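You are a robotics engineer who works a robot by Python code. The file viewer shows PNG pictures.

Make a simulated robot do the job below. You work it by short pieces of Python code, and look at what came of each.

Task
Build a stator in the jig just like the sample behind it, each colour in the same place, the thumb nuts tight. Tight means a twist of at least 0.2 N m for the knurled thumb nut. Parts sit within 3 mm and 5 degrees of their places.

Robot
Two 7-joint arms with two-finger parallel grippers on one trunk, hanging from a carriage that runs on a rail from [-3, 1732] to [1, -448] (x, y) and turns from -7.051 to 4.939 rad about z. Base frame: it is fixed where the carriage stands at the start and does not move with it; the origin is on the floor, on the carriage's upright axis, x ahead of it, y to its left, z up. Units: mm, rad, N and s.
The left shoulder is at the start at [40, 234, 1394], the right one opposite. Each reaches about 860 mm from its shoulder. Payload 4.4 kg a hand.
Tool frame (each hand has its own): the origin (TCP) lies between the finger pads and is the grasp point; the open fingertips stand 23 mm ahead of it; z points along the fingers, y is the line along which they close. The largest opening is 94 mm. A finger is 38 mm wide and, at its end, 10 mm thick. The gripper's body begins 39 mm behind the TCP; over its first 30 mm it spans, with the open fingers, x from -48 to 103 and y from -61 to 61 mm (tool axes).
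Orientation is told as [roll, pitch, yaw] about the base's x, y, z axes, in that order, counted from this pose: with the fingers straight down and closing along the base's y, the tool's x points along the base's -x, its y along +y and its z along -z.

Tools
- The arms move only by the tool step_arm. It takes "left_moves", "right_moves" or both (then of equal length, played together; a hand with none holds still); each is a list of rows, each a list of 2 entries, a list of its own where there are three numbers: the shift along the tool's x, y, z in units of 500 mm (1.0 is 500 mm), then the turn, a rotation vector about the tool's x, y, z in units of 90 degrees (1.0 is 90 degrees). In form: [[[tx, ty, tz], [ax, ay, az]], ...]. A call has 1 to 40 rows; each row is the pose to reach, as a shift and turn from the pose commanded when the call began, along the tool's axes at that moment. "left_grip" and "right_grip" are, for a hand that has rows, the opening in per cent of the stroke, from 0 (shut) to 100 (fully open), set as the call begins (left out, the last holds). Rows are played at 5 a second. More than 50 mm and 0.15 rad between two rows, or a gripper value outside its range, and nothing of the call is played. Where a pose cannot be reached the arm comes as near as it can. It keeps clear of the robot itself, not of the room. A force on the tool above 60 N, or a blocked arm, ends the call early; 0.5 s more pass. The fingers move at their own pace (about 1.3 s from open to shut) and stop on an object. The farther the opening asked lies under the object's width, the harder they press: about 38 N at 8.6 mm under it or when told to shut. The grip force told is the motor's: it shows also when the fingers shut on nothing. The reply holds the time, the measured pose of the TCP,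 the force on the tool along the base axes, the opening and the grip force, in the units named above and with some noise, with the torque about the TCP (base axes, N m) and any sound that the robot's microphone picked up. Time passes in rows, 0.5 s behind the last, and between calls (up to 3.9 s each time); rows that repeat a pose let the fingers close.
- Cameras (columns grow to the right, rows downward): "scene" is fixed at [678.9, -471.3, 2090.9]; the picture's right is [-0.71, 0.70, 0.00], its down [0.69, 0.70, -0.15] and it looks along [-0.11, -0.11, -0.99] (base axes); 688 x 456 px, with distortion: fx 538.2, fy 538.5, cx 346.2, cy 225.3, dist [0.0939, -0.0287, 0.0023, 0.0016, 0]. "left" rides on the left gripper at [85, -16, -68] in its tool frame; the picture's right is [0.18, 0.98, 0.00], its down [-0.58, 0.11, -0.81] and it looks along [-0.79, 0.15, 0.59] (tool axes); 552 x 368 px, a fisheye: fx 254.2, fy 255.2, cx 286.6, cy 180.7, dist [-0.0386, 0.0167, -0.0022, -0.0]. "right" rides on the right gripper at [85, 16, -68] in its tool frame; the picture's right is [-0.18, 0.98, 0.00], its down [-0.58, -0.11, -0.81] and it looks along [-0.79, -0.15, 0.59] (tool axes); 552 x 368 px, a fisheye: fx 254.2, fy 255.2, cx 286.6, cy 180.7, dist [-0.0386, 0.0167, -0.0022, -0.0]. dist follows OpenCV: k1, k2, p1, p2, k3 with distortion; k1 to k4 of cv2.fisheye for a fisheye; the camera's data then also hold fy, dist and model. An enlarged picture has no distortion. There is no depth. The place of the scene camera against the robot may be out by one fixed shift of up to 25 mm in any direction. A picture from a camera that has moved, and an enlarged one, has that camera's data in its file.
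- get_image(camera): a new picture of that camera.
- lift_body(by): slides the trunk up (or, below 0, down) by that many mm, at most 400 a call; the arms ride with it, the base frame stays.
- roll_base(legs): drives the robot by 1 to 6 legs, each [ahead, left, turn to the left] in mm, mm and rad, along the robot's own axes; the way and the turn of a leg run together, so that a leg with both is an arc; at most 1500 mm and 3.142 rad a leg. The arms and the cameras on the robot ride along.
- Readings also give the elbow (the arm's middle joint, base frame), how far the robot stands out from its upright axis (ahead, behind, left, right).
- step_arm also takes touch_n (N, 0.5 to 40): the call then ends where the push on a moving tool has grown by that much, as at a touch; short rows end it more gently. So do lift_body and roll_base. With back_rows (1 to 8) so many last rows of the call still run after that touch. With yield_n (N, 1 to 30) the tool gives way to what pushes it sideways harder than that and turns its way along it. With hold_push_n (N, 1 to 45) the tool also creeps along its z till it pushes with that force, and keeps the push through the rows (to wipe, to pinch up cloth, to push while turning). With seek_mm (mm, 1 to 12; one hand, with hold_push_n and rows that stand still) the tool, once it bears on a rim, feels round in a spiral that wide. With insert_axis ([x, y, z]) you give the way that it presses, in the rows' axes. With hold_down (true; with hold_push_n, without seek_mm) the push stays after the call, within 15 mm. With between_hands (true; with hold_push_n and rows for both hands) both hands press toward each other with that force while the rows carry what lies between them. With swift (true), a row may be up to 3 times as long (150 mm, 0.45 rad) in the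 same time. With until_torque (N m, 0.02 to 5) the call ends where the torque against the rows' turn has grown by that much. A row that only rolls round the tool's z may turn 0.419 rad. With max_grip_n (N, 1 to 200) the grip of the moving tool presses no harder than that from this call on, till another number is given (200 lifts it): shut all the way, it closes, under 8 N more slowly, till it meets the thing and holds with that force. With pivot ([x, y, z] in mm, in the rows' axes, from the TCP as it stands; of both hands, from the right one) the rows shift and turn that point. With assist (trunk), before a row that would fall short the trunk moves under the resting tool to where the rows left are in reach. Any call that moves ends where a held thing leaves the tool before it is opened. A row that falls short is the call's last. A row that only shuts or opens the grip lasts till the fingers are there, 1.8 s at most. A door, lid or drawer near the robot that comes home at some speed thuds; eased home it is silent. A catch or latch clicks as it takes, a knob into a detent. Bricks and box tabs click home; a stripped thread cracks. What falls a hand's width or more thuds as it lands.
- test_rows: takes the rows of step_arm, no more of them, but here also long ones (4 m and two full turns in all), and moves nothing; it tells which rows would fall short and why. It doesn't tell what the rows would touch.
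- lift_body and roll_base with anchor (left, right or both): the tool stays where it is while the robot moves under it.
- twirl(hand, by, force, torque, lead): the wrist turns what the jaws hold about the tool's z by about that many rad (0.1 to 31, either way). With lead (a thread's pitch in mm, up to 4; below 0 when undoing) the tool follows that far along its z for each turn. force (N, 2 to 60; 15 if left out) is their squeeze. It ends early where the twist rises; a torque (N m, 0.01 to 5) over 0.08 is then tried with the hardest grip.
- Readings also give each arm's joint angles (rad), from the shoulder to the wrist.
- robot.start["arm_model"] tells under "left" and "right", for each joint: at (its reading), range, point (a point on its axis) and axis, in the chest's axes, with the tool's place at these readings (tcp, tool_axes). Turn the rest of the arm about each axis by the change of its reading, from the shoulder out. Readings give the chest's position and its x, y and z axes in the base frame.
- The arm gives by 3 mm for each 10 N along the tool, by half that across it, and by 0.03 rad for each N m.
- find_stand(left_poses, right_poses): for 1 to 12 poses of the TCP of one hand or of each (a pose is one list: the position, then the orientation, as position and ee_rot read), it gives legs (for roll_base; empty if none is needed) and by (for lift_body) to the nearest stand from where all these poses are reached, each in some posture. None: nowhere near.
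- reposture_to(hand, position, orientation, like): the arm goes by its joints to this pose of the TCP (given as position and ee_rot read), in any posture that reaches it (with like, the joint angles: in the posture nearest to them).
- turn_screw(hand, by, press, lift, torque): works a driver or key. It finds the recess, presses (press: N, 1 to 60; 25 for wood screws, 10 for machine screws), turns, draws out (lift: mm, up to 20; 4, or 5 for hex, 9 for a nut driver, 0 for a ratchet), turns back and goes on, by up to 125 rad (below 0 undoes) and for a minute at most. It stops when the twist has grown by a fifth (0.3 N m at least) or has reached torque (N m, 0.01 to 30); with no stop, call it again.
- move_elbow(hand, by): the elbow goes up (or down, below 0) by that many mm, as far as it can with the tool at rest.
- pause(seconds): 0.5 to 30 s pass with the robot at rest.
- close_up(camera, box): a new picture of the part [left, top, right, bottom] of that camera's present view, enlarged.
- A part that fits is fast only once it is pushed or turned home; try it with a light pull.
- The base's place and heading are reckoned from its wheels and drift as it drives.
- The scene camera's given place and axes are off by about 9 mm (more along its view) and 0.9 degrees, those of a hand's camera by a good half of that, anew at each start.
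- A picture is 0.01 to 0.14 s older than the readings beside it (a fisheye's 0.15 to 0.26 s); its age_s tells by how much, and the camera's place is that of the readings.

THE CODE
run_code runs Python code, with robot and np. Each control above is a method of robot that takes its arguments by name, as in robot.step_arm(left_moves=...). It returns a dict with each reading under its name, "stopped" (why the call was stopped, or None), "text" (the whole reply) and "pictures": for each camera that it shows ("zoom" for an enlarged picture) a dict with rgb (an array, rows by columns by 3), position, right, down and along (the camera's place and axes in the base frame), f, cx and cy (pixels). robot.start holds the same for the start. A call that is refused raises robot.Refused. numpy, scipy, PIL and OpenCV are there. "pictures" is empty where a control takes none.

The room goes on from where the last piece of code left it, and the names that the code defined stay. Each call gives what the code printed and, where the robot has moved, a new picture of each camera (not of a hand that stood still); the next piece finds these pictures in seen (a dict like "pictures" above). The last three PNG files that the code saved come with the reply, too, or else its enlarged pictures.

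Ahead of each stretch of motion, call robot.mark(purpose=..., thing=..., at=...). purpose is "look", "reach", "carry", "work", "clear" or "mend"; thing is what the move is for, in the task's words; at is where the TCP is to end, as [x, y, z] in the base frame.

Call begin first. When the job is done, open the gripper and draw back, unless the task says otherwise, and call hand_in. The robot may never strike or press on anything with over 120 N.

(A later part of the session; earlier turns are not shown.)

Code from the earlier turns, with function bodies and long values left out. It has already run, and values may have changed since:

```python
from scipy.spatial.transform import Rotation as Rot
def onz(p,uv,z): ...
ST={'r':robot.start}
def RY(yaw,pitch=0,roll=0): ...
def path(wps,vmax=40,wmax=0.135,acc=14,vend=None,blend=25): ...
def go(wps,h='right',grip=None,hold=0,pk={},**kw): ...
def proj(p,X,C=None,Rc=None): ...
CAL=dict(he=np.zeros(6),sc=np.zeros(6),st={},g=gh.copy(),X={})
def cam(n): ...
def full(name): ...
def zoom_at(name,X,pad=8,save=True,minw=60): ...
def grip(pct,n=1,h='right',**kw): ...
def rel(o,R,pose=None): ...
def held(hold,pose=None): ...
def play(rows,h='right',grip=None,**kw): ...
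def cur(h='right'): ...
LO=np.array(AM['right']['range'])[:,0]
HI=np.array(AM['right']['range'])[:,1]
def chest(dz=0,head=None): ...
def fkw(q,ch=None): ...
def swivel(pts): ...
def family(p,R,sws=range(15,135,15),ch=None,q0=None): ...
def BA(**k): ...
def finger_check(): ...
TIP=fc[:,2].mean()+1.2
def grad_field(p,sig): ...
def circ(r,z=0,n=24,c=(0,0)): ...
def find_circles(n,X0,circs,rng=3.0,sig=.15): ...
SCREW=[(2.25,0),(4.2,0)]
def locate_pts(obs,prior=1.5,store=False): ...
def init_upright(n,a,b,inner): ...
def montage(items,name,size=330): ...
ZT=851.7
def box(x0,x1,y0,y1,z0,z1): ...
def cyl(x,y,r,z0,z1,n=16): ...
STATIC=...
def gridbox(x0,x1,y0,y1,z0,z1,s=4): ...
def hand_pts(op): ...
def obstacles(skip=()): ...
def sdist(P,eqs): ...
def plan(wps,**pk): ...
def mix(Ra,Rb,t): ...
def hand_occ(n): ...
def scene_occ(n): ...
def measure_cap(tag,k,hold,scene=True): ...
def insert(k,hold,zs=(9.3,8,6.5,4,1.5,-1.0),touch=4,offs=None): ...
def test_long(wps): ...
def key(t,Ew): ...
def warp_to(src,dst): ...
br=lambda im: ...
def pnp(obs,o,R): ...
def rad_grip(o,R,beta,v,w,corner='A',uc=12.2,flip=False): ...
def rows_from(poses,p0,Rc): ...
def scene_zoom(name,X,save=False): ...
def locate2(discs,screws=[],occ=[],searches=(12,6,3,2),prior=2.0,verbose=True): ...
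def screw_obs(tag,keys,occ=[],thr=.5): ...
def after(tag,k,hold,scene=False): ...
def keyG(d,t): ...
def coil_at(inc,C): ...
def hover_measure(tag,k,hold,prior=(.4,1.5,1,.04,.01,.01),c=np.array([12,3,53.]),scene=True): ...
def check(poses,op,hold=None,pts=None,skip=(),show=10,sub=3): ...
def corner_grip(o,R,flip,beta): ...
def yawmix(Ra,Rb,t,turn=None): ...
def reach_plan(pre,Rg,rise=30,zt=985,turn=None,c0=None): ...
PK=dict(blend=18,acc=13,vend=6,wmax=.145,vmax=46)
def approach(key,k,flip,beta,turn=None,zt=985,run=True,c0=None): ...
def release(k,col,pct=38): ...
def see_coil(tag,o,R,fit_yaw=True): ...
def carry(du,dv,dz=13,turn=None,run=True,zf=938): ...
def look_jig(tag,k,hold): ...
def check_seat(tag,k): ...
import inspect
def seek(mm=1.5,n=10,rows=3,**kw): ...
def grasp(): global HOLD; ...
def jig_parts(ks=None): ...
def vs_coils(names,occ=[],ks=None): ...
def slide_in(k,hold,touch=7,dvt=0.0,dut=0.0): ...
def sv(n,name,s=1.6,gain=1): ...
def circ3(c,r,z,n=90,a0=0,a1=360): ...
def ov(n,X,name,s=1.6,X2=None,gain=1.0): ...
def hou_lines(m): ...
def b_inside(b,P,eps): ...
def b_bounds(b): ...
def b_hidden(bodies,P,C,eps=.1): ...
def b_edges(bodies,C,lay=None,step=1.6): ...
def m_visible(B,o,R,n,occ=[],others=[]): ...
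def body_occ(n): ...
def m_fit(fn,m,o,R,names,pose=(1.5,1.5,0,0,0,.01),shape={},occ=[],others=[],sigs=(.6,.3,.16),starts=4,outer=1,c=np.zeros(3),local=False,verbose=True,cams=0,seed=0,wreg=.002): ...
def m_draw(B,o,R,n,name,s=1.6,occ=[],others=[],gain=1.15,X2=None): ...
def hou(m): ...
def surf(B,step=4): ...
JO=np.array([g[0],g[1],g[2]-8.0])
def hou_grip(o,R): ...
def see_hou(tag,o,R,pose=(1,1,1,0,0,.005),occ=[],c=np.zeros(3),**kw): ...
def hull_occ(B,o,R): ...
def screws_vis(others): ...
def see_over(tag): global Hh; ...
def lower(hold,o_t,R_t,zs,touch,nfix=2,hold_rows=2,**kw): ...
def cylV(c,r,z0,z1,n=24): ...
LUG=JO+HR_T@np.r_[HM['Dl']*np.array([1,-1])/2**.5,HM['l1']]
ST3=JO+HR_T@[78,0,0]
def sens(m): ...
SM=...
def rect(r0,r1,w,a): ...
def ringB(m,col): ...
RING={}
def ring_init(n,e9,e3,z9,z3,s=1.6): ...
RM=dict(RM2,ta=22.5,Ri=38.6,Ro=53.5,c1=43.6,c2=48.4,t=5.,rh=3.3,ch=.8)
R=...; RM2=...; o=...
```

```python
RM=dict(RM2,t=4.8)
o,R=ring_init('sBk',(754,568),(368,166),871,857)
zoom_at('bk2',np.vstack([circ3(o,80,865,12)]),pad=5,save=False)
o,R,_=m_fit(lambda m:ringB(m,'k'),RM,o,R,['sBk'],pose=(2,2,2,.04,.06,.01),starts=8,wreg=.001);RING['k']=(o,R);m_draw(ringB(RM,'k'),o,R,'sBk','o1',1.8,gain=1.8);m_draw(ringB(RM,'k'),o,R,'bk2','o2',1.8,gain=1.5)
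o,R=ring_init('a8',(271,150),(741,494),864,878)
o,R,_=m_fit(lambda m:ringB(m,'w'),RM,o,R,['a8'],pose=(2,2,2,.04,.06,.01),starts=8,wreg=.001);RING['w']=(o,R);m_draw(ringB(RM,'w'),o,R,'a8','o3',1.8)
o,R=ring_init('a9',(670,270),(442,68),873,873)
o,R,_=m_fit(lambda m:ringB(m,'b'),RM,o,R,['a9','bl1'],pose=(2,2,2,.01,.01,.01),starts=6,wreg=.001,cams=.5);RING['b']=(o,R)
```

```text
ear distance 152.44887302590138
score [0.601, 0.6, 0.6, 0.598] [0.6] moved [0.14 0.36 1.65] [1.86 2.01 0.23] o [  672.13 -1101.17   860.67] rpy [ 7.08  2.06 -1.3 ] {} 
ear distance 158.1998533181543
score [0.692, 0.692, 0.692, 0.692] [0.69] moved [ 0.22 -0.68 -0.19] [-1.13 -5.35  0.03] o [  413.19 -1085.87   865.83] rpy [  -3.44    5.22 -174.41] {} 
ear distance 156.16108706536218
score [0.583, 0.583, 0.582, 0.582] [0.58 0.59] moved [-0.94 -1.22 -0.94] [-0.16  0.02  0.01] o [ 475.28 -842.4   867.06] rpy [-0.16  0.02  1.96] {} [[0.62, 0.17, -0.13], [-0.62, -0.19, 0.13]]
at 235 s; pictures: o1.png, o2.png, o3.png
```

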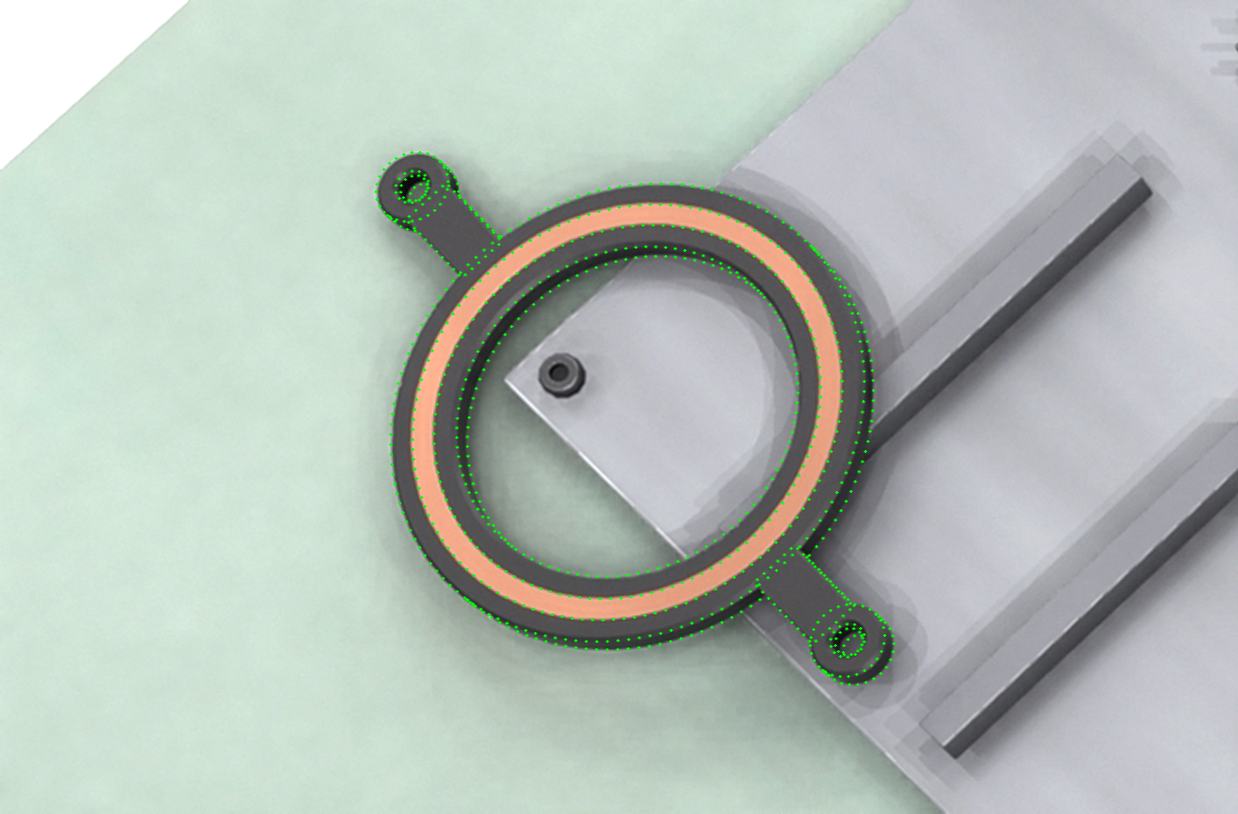

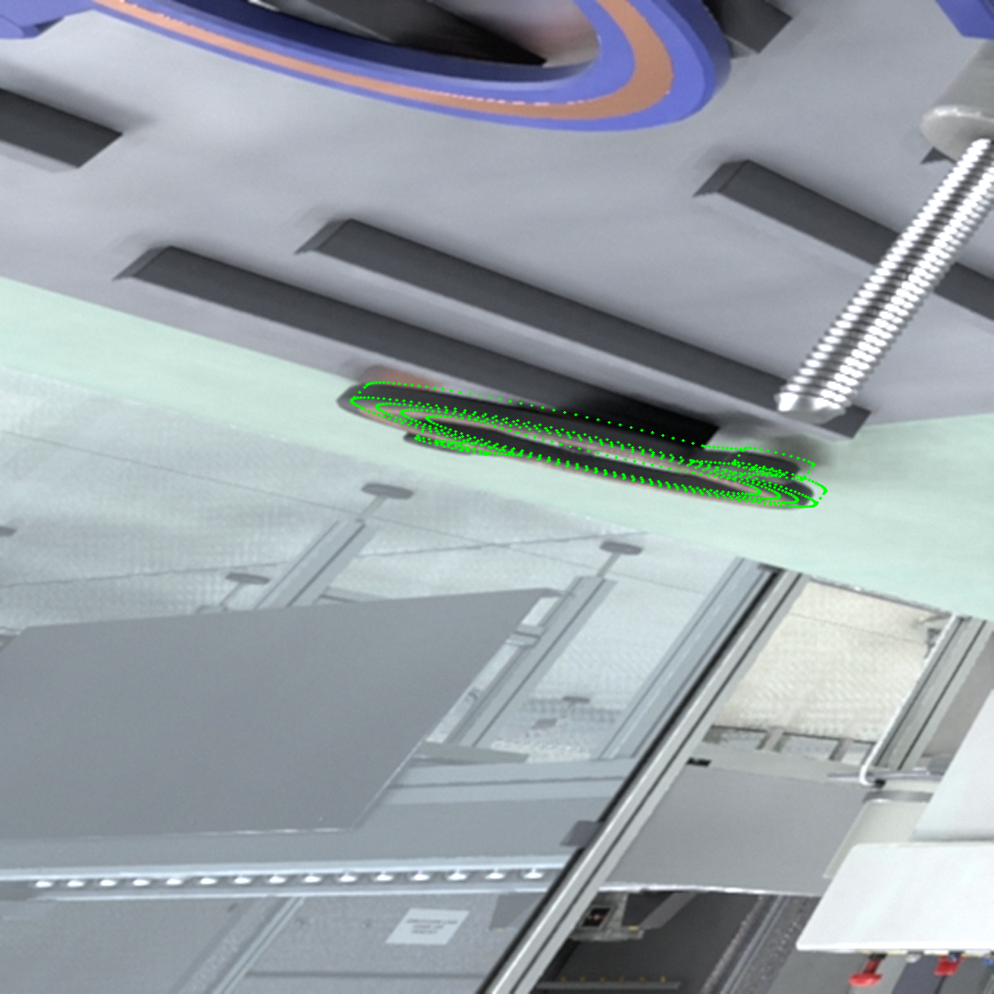

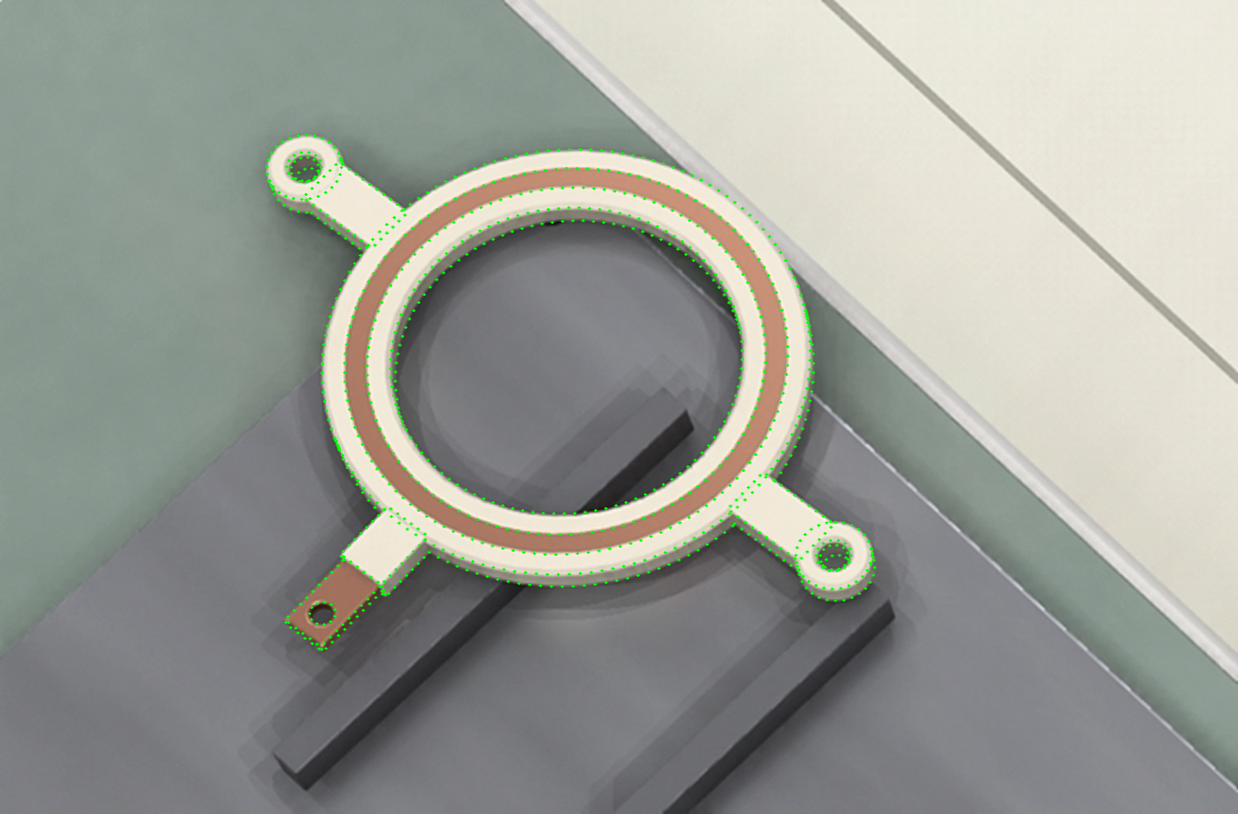

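```python
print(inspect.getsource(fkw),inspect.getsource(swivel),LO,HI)
def P2(n,uv,z,s=1.6): return np.ravel(onz(cam(n),np.array(uv)/s,z))
for nm,n,a,b in(('A','a9',(619,34),(446,186)),('B','a9',(708,119),(541,278)),('C','a9',(397,238),(226,405)),('D','a9',(487,326),(315,492)),('E','a9',(223,73),(51,234)),('F','sBk',(1011,148),(775,370)),('G','a8',(600,352),(256,668)),('H','a8',(780,520),(560,715))):
    print(nm,P2(n,a,867),P2(n,b,867))
print('plate',P2('a9',(833,176),857.7),P2('sBk',(450,341),857.7),P2('sRe',(378,452),857.7))
print('small',P2('sSe',(597,184),859.7),P2('sSe',(417,352),859.7),P2('sNu',(596,610),859.7),'nut2',P2('sNu',(719,452),876),'pin',P2('sNu',(560,408),868))
```

```text
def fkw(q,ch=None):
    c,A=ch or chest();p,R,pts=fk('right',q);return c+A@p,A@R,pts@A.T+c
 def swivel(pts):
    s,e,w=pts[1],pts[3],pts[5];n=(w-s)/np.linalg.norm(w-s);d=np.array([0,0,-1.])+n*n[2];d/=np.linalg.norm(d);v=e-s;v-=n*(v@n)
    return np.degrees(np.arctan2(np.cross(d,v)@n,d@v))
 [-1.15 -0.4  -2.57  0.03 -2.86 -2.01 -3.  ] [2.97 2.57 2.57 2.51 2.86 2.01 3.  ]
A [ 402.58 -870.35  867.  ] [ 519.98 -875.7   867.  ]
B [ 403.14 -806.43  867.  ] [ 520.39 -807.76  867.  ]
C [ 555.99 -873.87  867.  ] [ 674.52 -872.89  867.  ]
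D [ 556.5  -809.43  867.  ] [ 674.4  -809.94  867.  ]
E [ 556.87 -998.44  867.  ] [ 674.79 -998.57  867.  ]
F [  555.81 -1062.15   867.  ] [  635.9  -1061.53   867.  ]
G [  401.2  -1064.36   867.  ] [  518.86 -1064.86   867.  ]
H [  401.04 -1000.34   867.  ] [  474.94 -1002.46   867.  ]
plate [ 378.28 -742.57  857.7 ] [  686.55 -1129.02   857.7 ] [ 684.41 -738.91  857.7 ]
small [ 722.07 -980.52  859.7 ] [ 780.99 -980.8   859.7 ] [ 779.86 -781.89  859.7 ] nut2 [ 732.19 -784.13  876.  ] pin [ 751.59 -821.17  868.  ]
at 235 s; pictures: none, as the robot has not moved
```

```python
def boxV(x0,x1,y0,y1,z0,z1): return np.array([[x,y,z] for x in(x0,x1) for y in(y0,y1) for z in(z0,z1)],float)
for k in('bluering','redring'): STATIC.pop(k)
STATIC.update(ringplate=boxV(378,686.5,-1129,-741,850,857.9),small=boxV(722,781,-981,-782,850,859.9),holder=cylV((751.6,-941.6),8.5,855,876.2,12),nut1=cylV((751.4,-881.8),13,855,874,12),nut2=cylV((732.2,-784.1),13,855,877,12),npin=cylV((751.6,-821.2),2.5,855,869,8))
for i,y in enumerate((-808.5,-872.5,-999.5,-1063.5)):
    for j,x in enumerate((402,556)): STATIC['rib%d%d'%(i,j)]=boxV(x,x+118.5,y-4.2,y+4.2,855,867.3)
for j,(x,y) in enumerate(((386,-751),(678,-751),(386,-1120),(678,-1120))): STATIC['rs%d'%j]=cylV((x,y),4.5,855,861,8)
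c_,A_=chest();ch=(c_+[0,0,-170],A_)
def sens_grip(o,yaw,beta,zc=19.):
    R=RY(np.radians(yaw),np.radians(beta));return o+[0,0,zc]-R@[-18,0,TIP],R
SO=np.array([779.5,-1009.6,ZT]);q0=np.array(ST['r']['right_joints']) if 'right_joints' in ST['r'] else None
print([k for k in ST['r'] if 'join' in k])
for nm,(p,R) in dict(sensor=sens_grip(SO,147,30),lug=sens_grip(LUG-[0,0,14],45,30),black=(np.array([628,-1101,881.]),RY(np.radians(90))),white=(np.array([445,-1050,890.]),RY(np.radians(135))),st12=(JO+[46,0,80],RY(np.radians(90))),nut1=(np.array([751,-882,885.]),RY(np.radians(90))),stud3=(ST3+[0,0,105],RY(np.radians(90)))).items():
    print(nm,p);family(p,R,sws=range(30,170,25),ch=ch,q0=np.array([1.335,1.26,-1.881,2.154,1.199,-1.18,0]))
print('now',swivel(fkw(np.array([1.335,1.26,-1.881,2.154,1.199,-1.18,1.595]))[2]))
```

```text
['left_joint angles', 'right_joint angles', "right joints allow a turn about the tool's z of"]
sensor [  783.8  -1012.39   897.82]
  sw 30 [ 2.97  2.23 -2.12  1.28  0.74 -1.09 -2.96] NO 1.120 elbow [ 328. -883.  907.]
  sw 55 [ 2.97  2.27 -2.07  1.31  0.77 -1.08 -3.  ] NO 1.508 elbow [ 321. -879.  897.]
  sw 80 [ 1.31  1.31 -2.57  0.18 -2.86 -1.02  2.69] NO 0.385 elbow [ 454. -851. 1061.]
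  sw 105 [-1.15  2.33 -1.07  1.1  -1.73 -0.62  2.28] NO 0.588 elbow [ 516. -729. 1197.]
  sw 130 [-1.15  2.29 -0.99  1.03  1.23  0.56 -0.74] NO 0.232 elbow [ 513. -741. 1191.]
  sw 155 [-1.11  2.2  -0.83  0.9   0.75  0.52 -0.4 ] ok elbow [ 503. -768. 1185.]
lug [ 442.95 -664.95  941.83]
  sw 30 [ 2.84  2.57 -2.19  2.51  1.35 -2.01  0.08] NO 1.102 elbow [ 237. -840.  823.]
  sw 55 [ 2.88  2.57 -2.17  2.51  1.38 -2.01  0.1 ] NO 1.498 elbow [ 246. -834.  820.]
  sw 80 [ 1.92  0.97 -2.57  2.04  2.05 -2.    0.65] NO 2.693 elbow [ 519. -736. 1168.]
  sw 105 [ 1.97  1.   -2.57  2.09  2.01 -1.97  0.67] NO 2.287 elbow [ 514. -747. 1174.]
  sw 130 [ 2.01  1.04 -2.57  2.13  1.97 -1.96  0.69] NO 1.885 elbow [ 507. -761. 1179.]
  sw 155 [ 2.06  1.09 -2.57  2.17  1.94 -1.94  0.69] NO 1.491 elbow [ 499. -779. 1180.]
black [  628. -1101.   881.]
  sw 30 [ 2.97  2.14 -1.71  1.    0.63 -1.78 -2.24] NO 0.814 elbow [ 334. -903.  941.]
  sw 55 [ 2.97  2.1  -1.59  0.86  0.7  -1.8  -2.33] NO 1.150 elbow [ 337. -910.  956.]
  sw 80 [-1.15  2.12 -1.32  1.05  1.23  1.11  0.16] NO 0.819 elbow [ 487. -802. 1177.]
  sw 105 [-1.15  2.1  -1.26  1.    1.12  1.08  0.23] NO 0.436 elbow [ 485. -807. 1172.]
  sw 130 [-1.15  2.04 -1.17  0.87  0.92  1.1   0.38] NO 0.094 elbow [ 476. -823. 1162.]
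  sw 155 [-0.73  1.98 -0.92  0.93  2.86 -0.86 -2.11] NO 0.317 elbow [ 450. -849. 1197.]
white [  445. -1050.   890.]
  sw 30 [ 2.97  2.57 -1.45  1.78  0.42 -2.01 -3.  ] NO 0.633 elbow [ 252. -835.  823.]
  sw 55 [ 2.97  2.57 -1.4   1.76  0.5  -2.01 -3.  ] NO 1.040 elbow [ 251. -836.  823.]
  sw 80 [-1.15  2.23 -1.48  1.67 -1.74 -1.19  1.99] NO 0.657 elbow [ 501. -768. 1196.]
  sw 105 [-1.15  2.24 -1.45  1.66  1.36  1.13 -1.12] NO 0.245 elbow [ 502. -764. 1196.]
  sw 130 [-0.96  2.23 -1.46  1.66  1.19  0.96 -1.04] ok elbow [ 486. -778. 1230.]
  sw 155 [-0.46  2.21 -1.54  1.66  0.73  0.68 -0.77] ok elbow [ 421. -828. 1291.]
st12 [ 547.08 -606.75  943.06]
  sw 30 [ 0.85 -0.3   0.87  2.24 -1.22 -2.01 -2.53] NO 0.251 elbow [ 355. -379.  890.]
  sw 55 [ 1.07 -0.32  1.1   2.2  -1.33 -2.01 -2.67] NO 0.060 elbow [ 385. -353.  954.]
  sw 80 [ 2.08  0.85 -2.57  1.81  1.91 -1.75 -0.28] NO 2.665 elbow [ 518. -702. 1219.]
  sw 105 [ 2.12  0.89 -2.57  1.86  1.88 -1.71 -0.26] NO 2.261 elbow [ 513. -718. 1221.]
  sw 130 [ 2.15  0.94 -2.57  1.91  1.85 -1.68 -0.25] NO 1.862 elbow [ 506. -736. 1222.]
  sw 155 [ 2.2   1.   -2.57  1.95  1.81 -1.64 -0.25] NO 1.473 elbow [ 498. -758. 1220.]
nut1 [ 751. -882.  885.]
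  sw 30 [ 2.97  2.27 -2.23  1.52  0.91 -1.48 -1.6 ] NO 1.178 elbow [ 322. -875.  893.]
  sw 55 [ 2.97  2.33 -2.18  1.56  0.9  -1.45 -1.64] NO 1.556 elbow [ 312. -867.  878.]
  sw 80 [ 1.36  1.04 -1.57  0.03  1.75 -1.71 -1.98] NO 0.224 elbow [ 516. -747. 1071.]
  sw 105 [ 1.35  1.04 -1.12  0.03  1.31 -1.72 -1.98] NO 0.224 elbow [ 517. -748. 1082.]
  sw 130 [ 1.49  1.08 -2.44  0.18  2.51 -1.64 -1.94] NO 0.232 elbow [ 507. -770. 1075.]
  sw 155 [ 1.49  1.08 -2.47  0.18  2.54 -1.64 -1.95] NO 0.232 elbow [ 507. -770. 1075.]
stud3 [ 501.13 -684.75  968.06]
  sw 30 [ 2.97  2.57 -2.12  2.44  1.21 -2.01 -0.94] NO 0.966 elbow [ 266. -821.  817.]
  sw 55 [ 2.97  2.57 -2.08  2.44  1.26 -2.01 -0.94] NO 1.387 elbow [ 265. -822.  818.]
  sw 80 [ 2.1   1.04 -2.57  2.01  1.81 -1.98 -0.16] NO 2.776 elbow [ 502. -765. 1197.]
  sw 105 [ 2.15  1.08 -2.57  2.05  1.77 -1.96 -0.15] NO 2.378 elbow [ 494. -780. 1198.]
  sw 130 [ 2.19  1.13 -2.57  2.09  1.74 -1.95 -0.15] NO 1.987 elbow [ 485. -798. 1196.]
  sw 155 [-0.28  2.57 -0.72  2.21  2.86 -0.49 -1.57] NO 0.649 elbow [ 379. -737. 1400.]
now -105.0286653098679
at 235 s; pictures: none, as the robot has not moved
```

```python
POS=dict(sensor=sens_grip(SO,147,30),lug=sens_grip(LUG-[0,0,14],45,30),black=(np.array([628,-1101,881.]),RY(np.radians(90))),white=(np.array([445,-1050,890.]),RY(np.radians(135))),st12=(JO+[46,0,80],RY(np.radians(90))),nut1=(np.array([751,-882,885.]),RY(np.radians(90))),stud3=(ST3+[0,0,105],RY(np.radians(90))))
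for nm,(p,R) in POS.items():
    print(nm,p);family(p,R,sws=range(-60,-170,-20),ch=ch,q0=np.array([1.0,1.26,-1.3,1.5,1.199,-1.18,0]))
```

```text
sensor [  783.8  -1012.39   897.82]
  sw -60 [ 0.05  1.26  0.39  0.9   0.83 -1.22 -2.69] ok elbow [ 399. -892. 1012.]
  sw -80 [-0.13  1.39  0.25  0.9   1.1  -1.09 -2.59] ok elbow [ 395. -907. 1052.]
  sw -100 [-0.45  1.53  0.24  0.9   1.37 -0.94 -2.53] ok elbow [ 399. -909. 1095.]
  sw -120 [-0.33  1.67 -0.19  0.9   1.68 -0.77 -2.52] ok elbow [ 411. -900. 1135.]
  sw -140 [-0.54  1.81 -0.31  0.9   2.04 -0.62 -2.59] ok elbow [ 430. -878. 1168.]
  sw -160 [-0.72  1.94 -0.46  0.9   2.52 -0.5  -2.79] ok elbow [ 452. -848. 1189.]
lug [ 442.95 -664.95  941.83]
  sw -60 [ 2.57  1.87 -2.48  2.37  1.7  -2.01  0.55] NO 0.277 elbow [ 350. -930. 1026.]
  sw -80 [ 2.53  1.72 -2.55  2.35  1.74 -2.01  0.59] NO 0.086 elbow [ 378. -922. 1069.]
  sw -100 [ 0.27  1.67 -0.45  2.34  1.79 -1.82  0.56] ok elbow [ 396. -911. 1146.]
  sw -120 [-0.14  1.96 -0.23  2.34  1.88 -1.5   0.47] ok elbow [ 405. -874. 1246.]
  sw -140 [-0.28  2.25 -0.28  2.34  2.   -1.18  0.35] ok elbow [ 412. -806. 1327.]
  sw -160 [-0.41  2.54 -0.37  2.34  2.19 -0.89  0.15] ok elbow [ 415. -714. 1379.]
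black [  628. -1101.   881.]
  sw -60 [ 2.63  1.89 -2.15  0.76  1.05 -1.67 -2.03] ok elbow [ 349. -931. 1027.]
  sw -80 [ 2.27  1.82 -2.13  0.76  1.37 -1.54 -1.99] ok elbow [ 343. -942. 1059.]
  sw -100 [ 1.79  1.76 -1.98  0.76  1.69 -1.4  -1.98] ok elbow [ 345. -945. 1093.]
  sw -120 [ 1.12  1.73 -1.66  0.76  2.02 -1.27 -2.02] ok elbow [ 356. -939. 1126.]
  sw -140 [ 0.4   1.75 -1.28  0.76  2.37 -1.16 -2.1 ] ok elbow [ 374. -926. 1152.]
  sw -160 [-0.15  1.8  -1.06  0.76  2.75 -1.09 -2.23] ok elbow [ 397. -907. 1169.]
white [  445. -1050.   890.]
  sw -60 [ 2.18  2.42 -1.69  1.66  1.13 -1.89 -2.57] ok elbow [ 144. -957.  963.]
  sw -80 [ 1.86  2.39 -1.73  1.66  1.37 -1.63 -2.48] ok elbow [ 126. -980. 1039.]
  sw -100 [ 1.53  2.35 -1.75  1.66  1.58 -1.36 -2.45] ok elbow [ 131. -988. 1120.]
  sw -120 [ 1.18  2.31 -1.75  1.66  1.82 -1.09 -2.49] ok elbow [ 160. -981. 1196.]
  sw -140 [ 0.82  2.27 -1.73  1.66  2.11 -0.84 -2.62] ok elbow [ 208. -959. 1258.]
  sw -160 [ 0.44  2.23 -1.69  1.66  2.53 -0.63 -2.89] ok elbow [ 270. -926. 1299.]
st12 [ 547.08 -606.75  943.06]
  sw -60 [ 0.12  1.14  0.15  2.19  1.35 -2.01 -0.41] NO 0.020 elbow [ 401. -869.  967.]
  sw -80 [ 0.09  1.41 -0.01  2.19  1.48 -1.72 -0.35] ok elbow [ 407. -898. 1058.]
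  sw -100 [-0.16  1.7   0.04  2.19  1.61 -1.4  -0.34] ok elbow [ 409. -898. 1160.]
  sw -120 [-0.2   1.99 -0.12  2.19  1.75 -1.07 -0.38] ok elbow [ 411. -863. 1255.]
  sw -140 [-0.29  2.28 -0.23  2.19  1.94 -0.76 -0.49] ok elbow [ 412. -798. 1333.]
  sw -160 [-0.4   2.55 -0.35  2.19  2.31 -0.48 -0.78] ok elbow [ 412. -710. 1384.]
nut1 [ 751. -882.  885.]
  sw -60 [ 0.35  1.23  0.06  0.99  1.06 -1.73 -1.54] ok elbow [ 427. -865. 1009.]
  sw -80 [ 0.42  1.38 -0.32  0.99  1.37 -1.57 -1.48] ok elbow [ 424. -882. 1054.]
  sw -100 [ 1.37  1.48 -1.57  0.99  1.67 -1.39 -1.47] ok elbow [ 429. -884. 1102.]
  sw -120 [ 2.09  1.38 -2.57  0.92  1.97 -1.3  -1.55] NO 0.047 elbow [ 448. -864. 1136.]
  sw -140 [ 1.81  1.22 -2.57  0.59  2.32 -1.43 -1.76] NO 0.178 elbow [ 485. -815. 1125.]
  sw -160 [ 1.5   1.07 -2.57  0.18  2.63 -1.64 -1.95] NO 0.232 elbow [ 507. -770. 1075.]
stud3 [ 501.13 -684.75  968.06]
  sw -60 [ 2.66  2.01 -2.31  2.32  1.47 -2.01 -0.52] NO 0.039 elbow [ 327. -928.  983.]
  sw -80 [ 2.04  1.85 -1.9   2.31  1.56 -1.75 -0.49] ok elbow [ 324. -953. 1072.]
  sw -100 [ 0.98  1.88 -1.06  2.31  1.66 -1.42 -0.5 ] ok elbow [ 319. -952. 1178.]
  sw -120 [ 0.4   2.08 -0.71  2.31  1.78 -1.08 -0.55] ok elbow [ 323. -916. 1277.]
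  sw -140 [ 0.09  2.32 -0.63  2.31  1.95 -0.76 -0.67] ok elbow [ 333. -849. 1357.]
  sw -160 [-0.15  2.56 -0.66  2.31  2.3  -0.47 -0.98] ok elbow [ 350. -759. 1410.]
at 235 s; pictures: none, as the robot has not moved
```

```python
SB=sens(SM);SP=surf(SB,2.5);print(SM)
for beta,yaw in((38,147),(45,147)):
    pg,Rg=sens_grip(SO,yaw,beta,18.5);pre=pg+[0,0,32];pL,RL=sens_grip(LUG-[0,0,SM['hp']],45,beta,18.5)
    c0=cur();wp=reach_plan(pre,Rg,rise=48,zt=1005,turn=147);poses=[c0]+path([c0]+wp,**PK);check(poses[1:],30,show=20)
    check([(pre,Rg),(pg,Rg)],30,show=20);check([(pL,RL)]*2,12,show=12);check([(pL,RL)]*2,22,show=12)
    test_long(wp+[(pg,Rg),(pg+[0,0,60],Rg),((pg+pL)/2+[0,0,80],yawmix(Rg,RL,.5)),(pL+[0,0,50],RL),(pL,RL)])
```

```text
{'rp': np.float64(2.953026729115112), 'hp': np.float64(13.799252112589764), 'r': np.float64(6.1306398901632315), 'h': np.float64(33.496978237190575), 'r1': np.float64(4.098486304242583), 'r2': np.float64(2.2792074253466996)}
clear: {'finger/stud9': '7.7@1.3', 'finger/boss9': '14.8@0.0', 'finger/P9': '16.0@0.0', 'finger/P10': '16.0@0.0', 'finger/P8': '16.1@0.0'} of 25
clear: {'finger/small': '11.0@1.0', 'finger/table': '18.5@1.0'} of 1
clear: {'finger/lug': '4.6@0.0', 'finger/P5': '5.3@0.0', 'finger/P4': '5.3@0.0', 'finger/housing': '5.5@0.0', 'body/stud3': '8.0@0.0'} of 1
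clear: {'finger/lug': '4.6@0.0', 'finger/housing': '5.5@0.0', 'finger/P5': '6.1@0.0', 'finger/P4': '6.2@0.0', 'body/stud3': '8.0@0.0'} of 1
every row is in reach
clear: {'finger/stud9': '7.8@1.3', 'finger/boss9': '14.9@0.0', 'finger/P9': '16.2@0.0', 'finger/P10': '16.2@0.0', 'finger/P8': '16.2@0.0'} of 25
clear: {'finger/small': '11.0@1.0', 'body/holder': '17.3@1.0', 'finger/table': '18.5@1.0'} of 1
clear: {'finger/P5': '4.1@0.0', 'finger/P4': '4.1@0.0', 'finger/lug': '4.6@0.0', 'finger/housing': '5.4@0.0', 'body/stud3': '7.4@0.0'} of 1
clear: {'finger/lug': '4.6@0.0', 'finger/P5': '4.9@0.0', 'finger/P4': '4.9@0.0', 'finger/housing': '5.4@0.0', 'body/stud3': '7.4@0.0', 'finger/P3': '11.4@0.0', 'finger/P6': '11.4@0.0'} of 1
every row is in reach
at 235 s; pictures: scene
```

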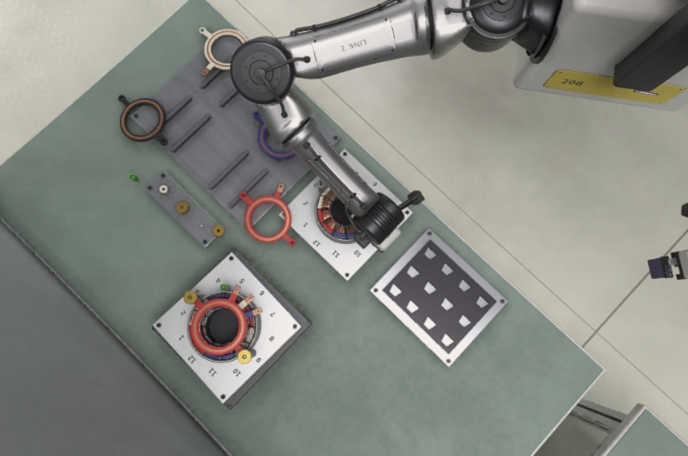

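```python
BS=38;pg,Rg=sens_grip(SO,147,BS,18.5);pre=pg+[0,0,30]
c0=cur();wp=reach_plan(pre,Rg,rise=48,zt=1000,turn=147);wp[3]=(wp[3][0]-[0,0,15],wp[3][1]);poses=[c0]+path([c0]+wp,**PK);a=check(poses[1:],30,show=15)
rows=rows_from(poses[1:],*c0);t=robot.test_rows(right_moves=rows)['text'];print(t)
if a>4 and 'short' not in t:
    robot.mark(purpose='reach',thing='green sensor',at=pre.tolist());play(rows+[rows[-1]]*2)
    zoom_at('sp1',SP+SO,pad=22,save=False)
    so_,_,_=m_fit(sens,SM,SO,np.eye(3),['sp1'],pose=(2.5,2.5,1,0,0,0),starts=6,wreg=.001);m_draw(SB,so_,np.eye(3),'sp1','o1')
```

```text
clear: {'finger/stud9': '7.1@1.3', 'finger/boss9': '14.7@0.0'} of 25
every row is in reach
t 240.5 stop: None | pos [783.7, -1009.3, 922.3] rot [-0.002, 0.661, 2.565] F [0.4, -0.2, 1.0] T [-0.03, 0.02, 0.01] open 28.3 gf 0.1 
  q [1.035, 1.365, -1.932, 0.719, 1.682, -0.363, -2.34] elbow [441.5, -864.8, 1225.3] chest [0.6, -444.4, 1288.0]
   ["right joints allow a turn about the tool's z of: [5.411, -0.698]"]
score [0.515, 0.482, 0.479, 0.478] [0.55] moved [-1.86  0.5   5.49] [0. 0. 0.] o [  777.64 -1009.1    857.19] rpy [0. 0. 0.] {}
at 241 s; pictures: scene, right, o1.png
```

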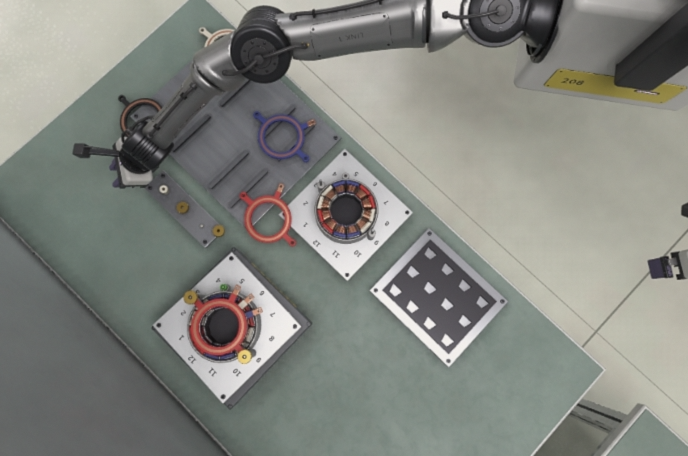

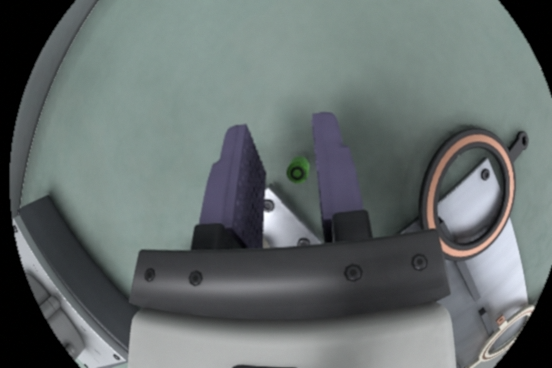

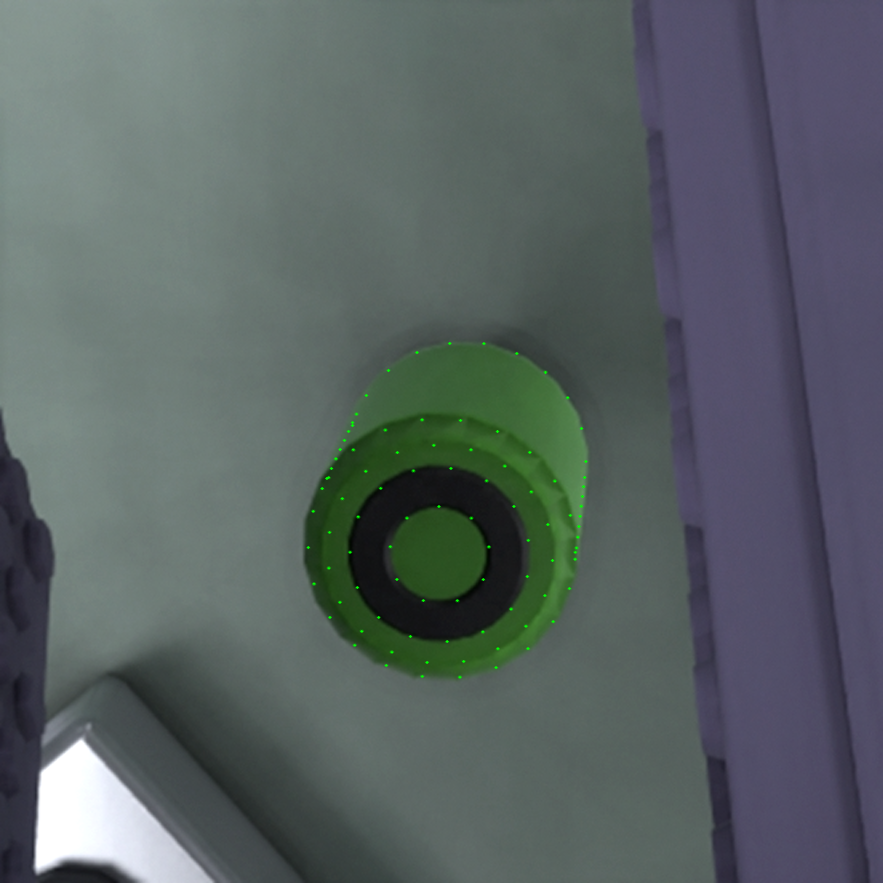

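```python
for k,n,X in(('nt1s','sSe',np.array([731.3,-971.6,862.56])),('nt2','sSe',np.array([771.3,-971.6,862.56])),('nt3','sNu',np.array([771.3,-791.6,862.56])),('rp2','sBk',np.array([677.,-1120,860.4]))):
    uv,s,pm=find_circles(n,X,SCREW,rng=4);CAL['X'][k]=np.ravel(onz(cam(n),uv,X[2]));print(k,s,CAL['X'][k])
def screw_obs2(tag,keys,thr=.45,rng=6):
    out=[];p=cam(full(tag+'_f'))
    for k in keys:
        X=CAL['X'][k];u=proj(p,X)[0]
        if not(20<u[0]<535 and 6<u[1]<300): continue
        n=tag+'_'+k;zoom_at(n,X[None],minw=48,save=False);uv,s,pxmm=find_circles(n,X,SCREW,rng=rng);print(' ',k,'score %.2f'%s,'shift mm',(uv-proj(cam(n),X)[0])/pxmm,u)
        if s>thr: out.append((k,n,uv,pxmm))
    return out
so=screw_obs2('sp1',['nt2','nt1s','rp2']);sv('sp1_nt2','o1',1);sv('sp1_nt1s','o2',1);sv('sp1_rp2','o3',1)
```

```text
nt1s 0.6783649355995077 [ 731.64 -972.11  862.56]
nt2 0.6730291073861664 [ 771.7  -972.06  862.56]
nt3 0.6816287505288766 [ 771.5  -792.05  862.56]
rp2 0.684158916839274 [  676.64 -1121.47   860.4 ]
  nt2 score 0.64 shift mm [0.76 3.04] [266.61 202.34]
  nt1s score 0.46 shift mm [0.38 1.51] [302.82 240.99]
  rp2 score 0.78 shift mm [1.63 2.05] [485.2  172.45]
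at 241 s; pictures: o1.png, o2.png, o3.png
```

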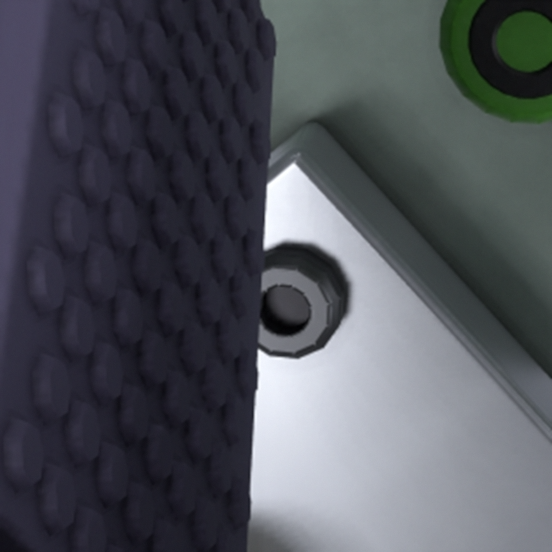

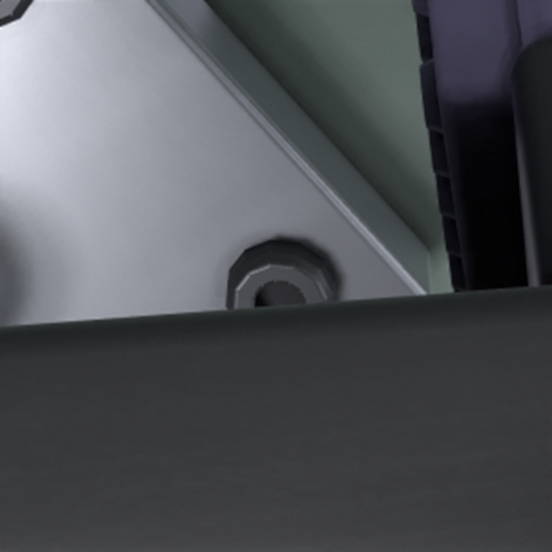

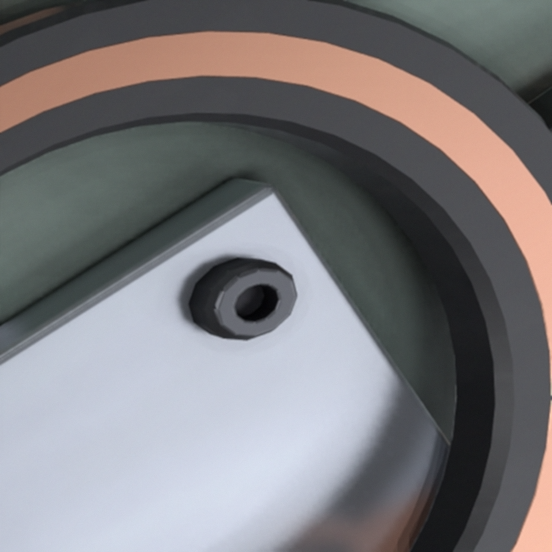

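```python
locate2([],[s for s in so if s[0]!='nt1s'],searches=(2,),prior=2.5)
SM.update(r=6.4,r1=4.3,r2=2.4)
so_,_,SM2=m_fit(sens,SM,SO,np.eye(3),['sp1','sSe','se1'],pose=(1.5,1.5,0,0,0,0),shape=dict(hp=1.,r=.4,h=1.,r1=.3,r2=.3),starts=4,outer=2,cams=.8,wreg=.001);dcs=m_fit.dc.copy()
m_draw(sens(SM2),so_+dcs[0],np.eye(3),'sp1','o1')
o,R=RING['k'];zoom_at('bk3',surf(ringB(RM,'k'))@R.T+o,pad=6,save=False)
o,R,_=m_fit(lambda m:ringB(m,'k'),RM,o,R,['bk3','sBk'],pose=(1,1,1,.015,.015,.005),starts=4,wreg=.001,cams=.5);m_draw(ringB(RM,'k'),o+m_fit.dc[0],R,'bk3','o2',1.7,gain=1.3);RING['k']=(o,R)
```

```text
station [ 2.35 -0.83 -1.51 -0.72  0.44 -2.35] +- [0.16 0.17 0.23] n [] 2 med 0.12
score [0.608] [0.62 0.6  0.63] moved [-0.47 -0.22  0.  ] [0. 0. 0.] o [  779.03 -1009.82   851.7 ] rpy [0. 0. 0.] {'hp': 14.04, 'r': 6.46, 'h': 33.43, 'r1': 4.23, 'r2': 2.24} [[0.46, 0.73, 0.23], [0.79, 0.69, -0.38], [-0.94, -0.92, 0.59]]
score [0.576, 0.576, 0.576, 0.575] [0.56 0.6 ] moved [-0.33  0.4   0.84] [ 0.08  0.34 -0.06] o [  671.8  -1100.77   861.51] rpy [ 7.15  2.4  -1.36] {} [[-0.3, 0.09, 0.06], [0.31, 0.02, -0.02]]
at 241 s; pictures: o1.png, o2.png
```

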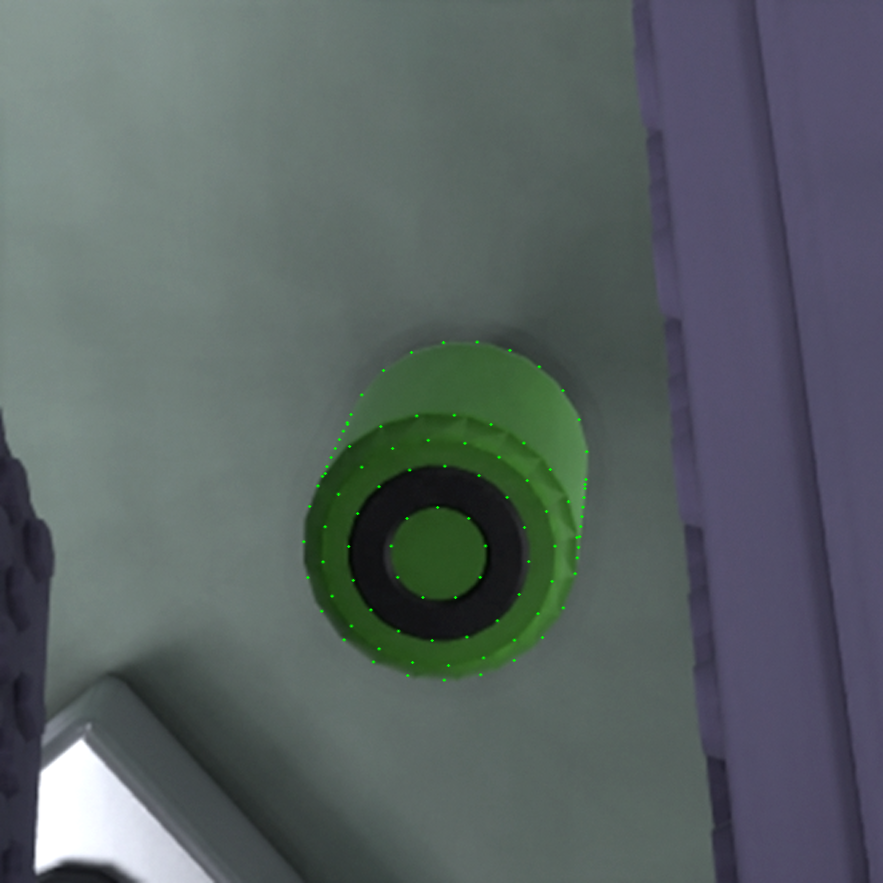

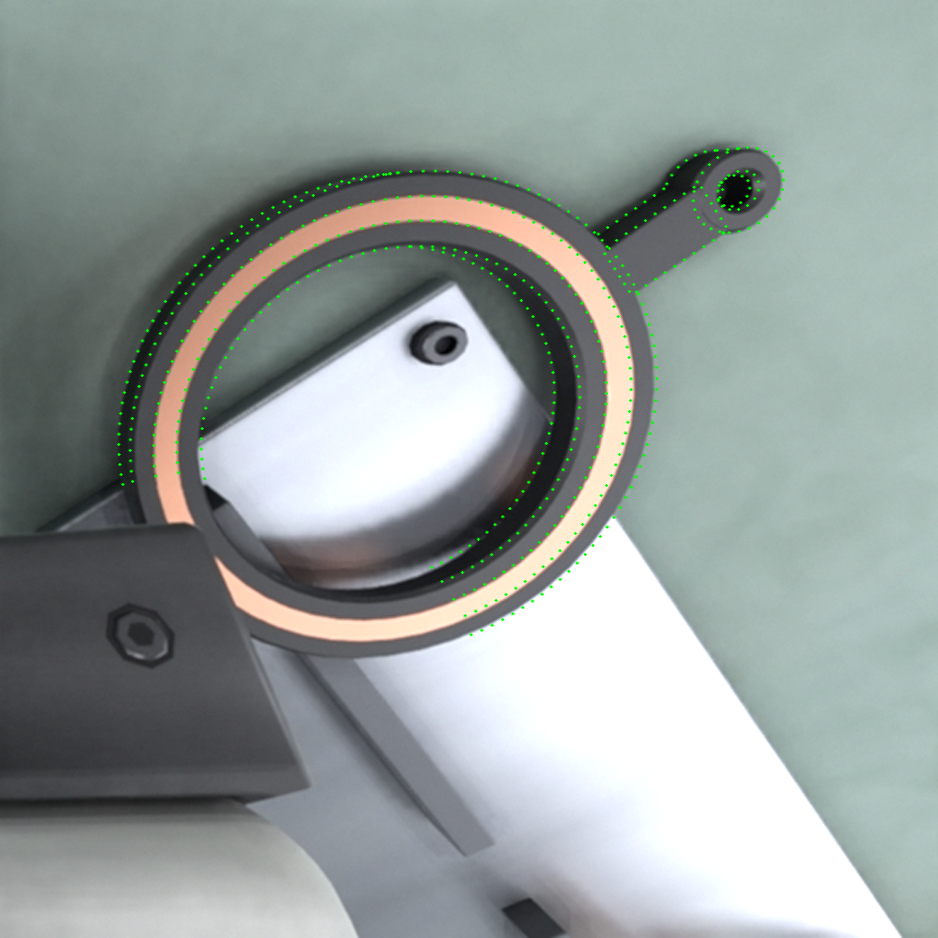

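```python
SM=dict(SM2,r=6.5,rp=3.0);SB=sens(SM);SP=surf(SB,2.5);so_=so_+dcs[0]
pg,Rg=sens_grip(so_,147,BS,18.5);print(pg,cur()[0])
robot.mark(purpose='reach',thing='green sensor',at=pg.tolist())
go([(pg,Rg)],pk=dict(acc=8,vend=4),hold=1)
Hs=rel(so_,np.eye(3),(pg,Rg));o_,R_=held(Hs);zoom_at('sp2',SP@R_.T+o_,pad=22,save=False)
o_,R_,_=m_fit(sens,SM,o_,np.eye(3),['sp2'],pose=(1.5,1.5,1,0,0,0),starts=6,wreg=.001);m_draw(SB,o_,R_,'sp2','o1');print('in tool',rel(o_+[0,0,18.5],R_)[0],'want',[-18,0,TIP])
```

```text
[  780.59 -1009.8    898.01] [  785.47 -1010.7    921.3 ]
t 241.7 stop: None | pos [778.2, -1008.7, 898.7] rot [-0.002, 0.661, 2.565] F [-0.2, 0.3, 0.8] T [0.01, -0.02, 0.02] open 28.3 gf 0.1 
  q [0.955, 1.323, -1.922, 0.675, 1.742, -0.319, -2.351] elbow [442.6, -858.7, 1208.1] chest [0.5, -444.3, 1288.0]
   ["right joints allow a turn about the tool's z of: [5.585, -0.698]"]
score [0.637, 0.637, 0.637, 0.633] [0.64] moved [ 0.63 -0.21 -0.82] [0. 0. 0.] o [  776.49 -1007.88   851.57] rpy [0. 0. 0.] {} 
in tool [-18.07  -0.19  21.9 ] want [-18, 0, np.float64(20.928140199275248)]
at 242 s; pictures: scene, right, o1.png
```

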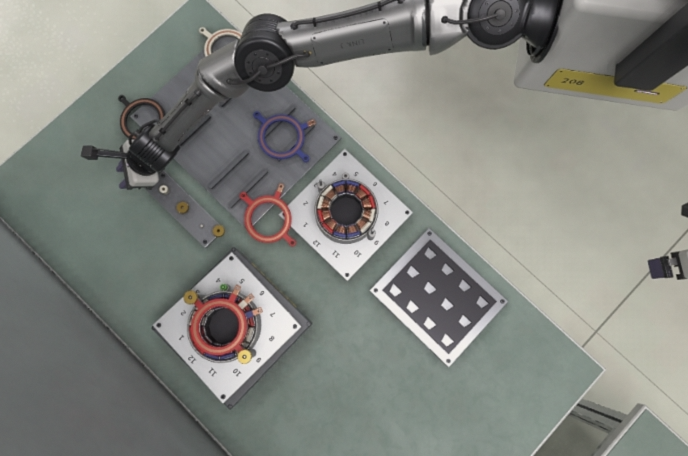

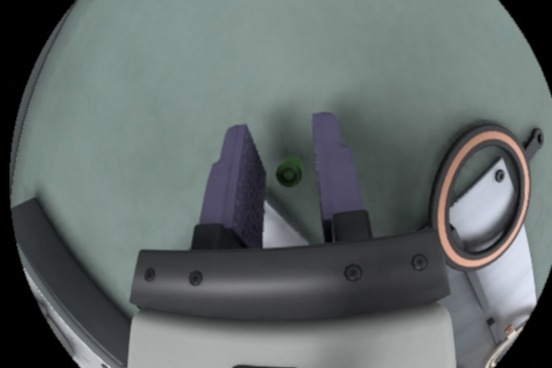

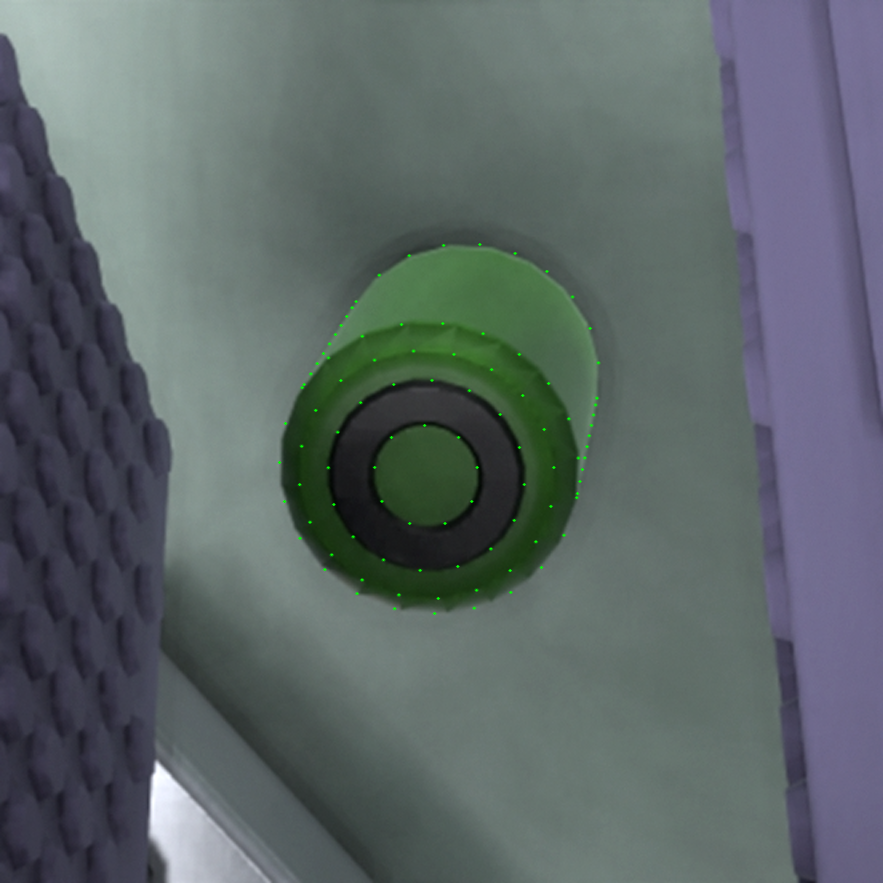

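```python
Hs=rel(o_,R_);r=grip(0)
def see_sens(tag,pose=(.8,.4,.8,.02,.04,0),**kw):
    global Hs
    p0,Rt=cur();o,R=held(Hs,(p0,Rt));zoom_at(tag,SP@R.T+o,pad=22,save=False);y=Rt[:,1];x=np.cross(y,R[:,2]);x/=np.linalg.norm(x);R=np.c_[x,np.cross(R[:,2],x),R[:,2]]
    o,R,_=m_fit(sens,SM,o,R,[tag],pose=pose,starts=6,wreg=.001,local=True,c=np.array([0,0,26.]),**kw);m_draw(SB,o,R,tag,'o1');Hs=rel(o,R,(p0,Rt));print('grip point in tool',Hs[0]+Hs[1]@[0,0,18.5],'axis',Hs[1][:,2],np.degrees(np.arctan2(Hs[1][0,2],-Hs[1][2,2])));return o,R
see_sens('sp3')
```

```text
t 242.5 stop: None | pos [778.3, -1008.8, 898.6] rot [-0.002, 0.658, 2.574] F [-0.4, -0.2, 0.6] T [0.01, -0.02, -0.02] open 11.3 gf 38.8 
  q [0.948, 1.325, -1.913, 0.675, 1.756, -0.314, -2.372] elbow [441.7, -855.8, 1209.6] chest [0.5, -444.4, 1288.0]
   ["right joints allow a turn about the tool's z of: [5.585, -0.698]"]
score [0.609, 0.607, 0.607, 0.607] [0.61] moved [-0.91  0.2  -0.6 ] [ 1.44  3.66 -0.  ] o [  776.01 -1007.89   850.89] rpy [  0.81  -3.82 147.55] {} 
grip point in tool [-19.52   0.23  21.52] axis [ 0.66 -0.01 -0.75] 41.545666993706
at 243 s; pictures: scene, right, o1.png
```

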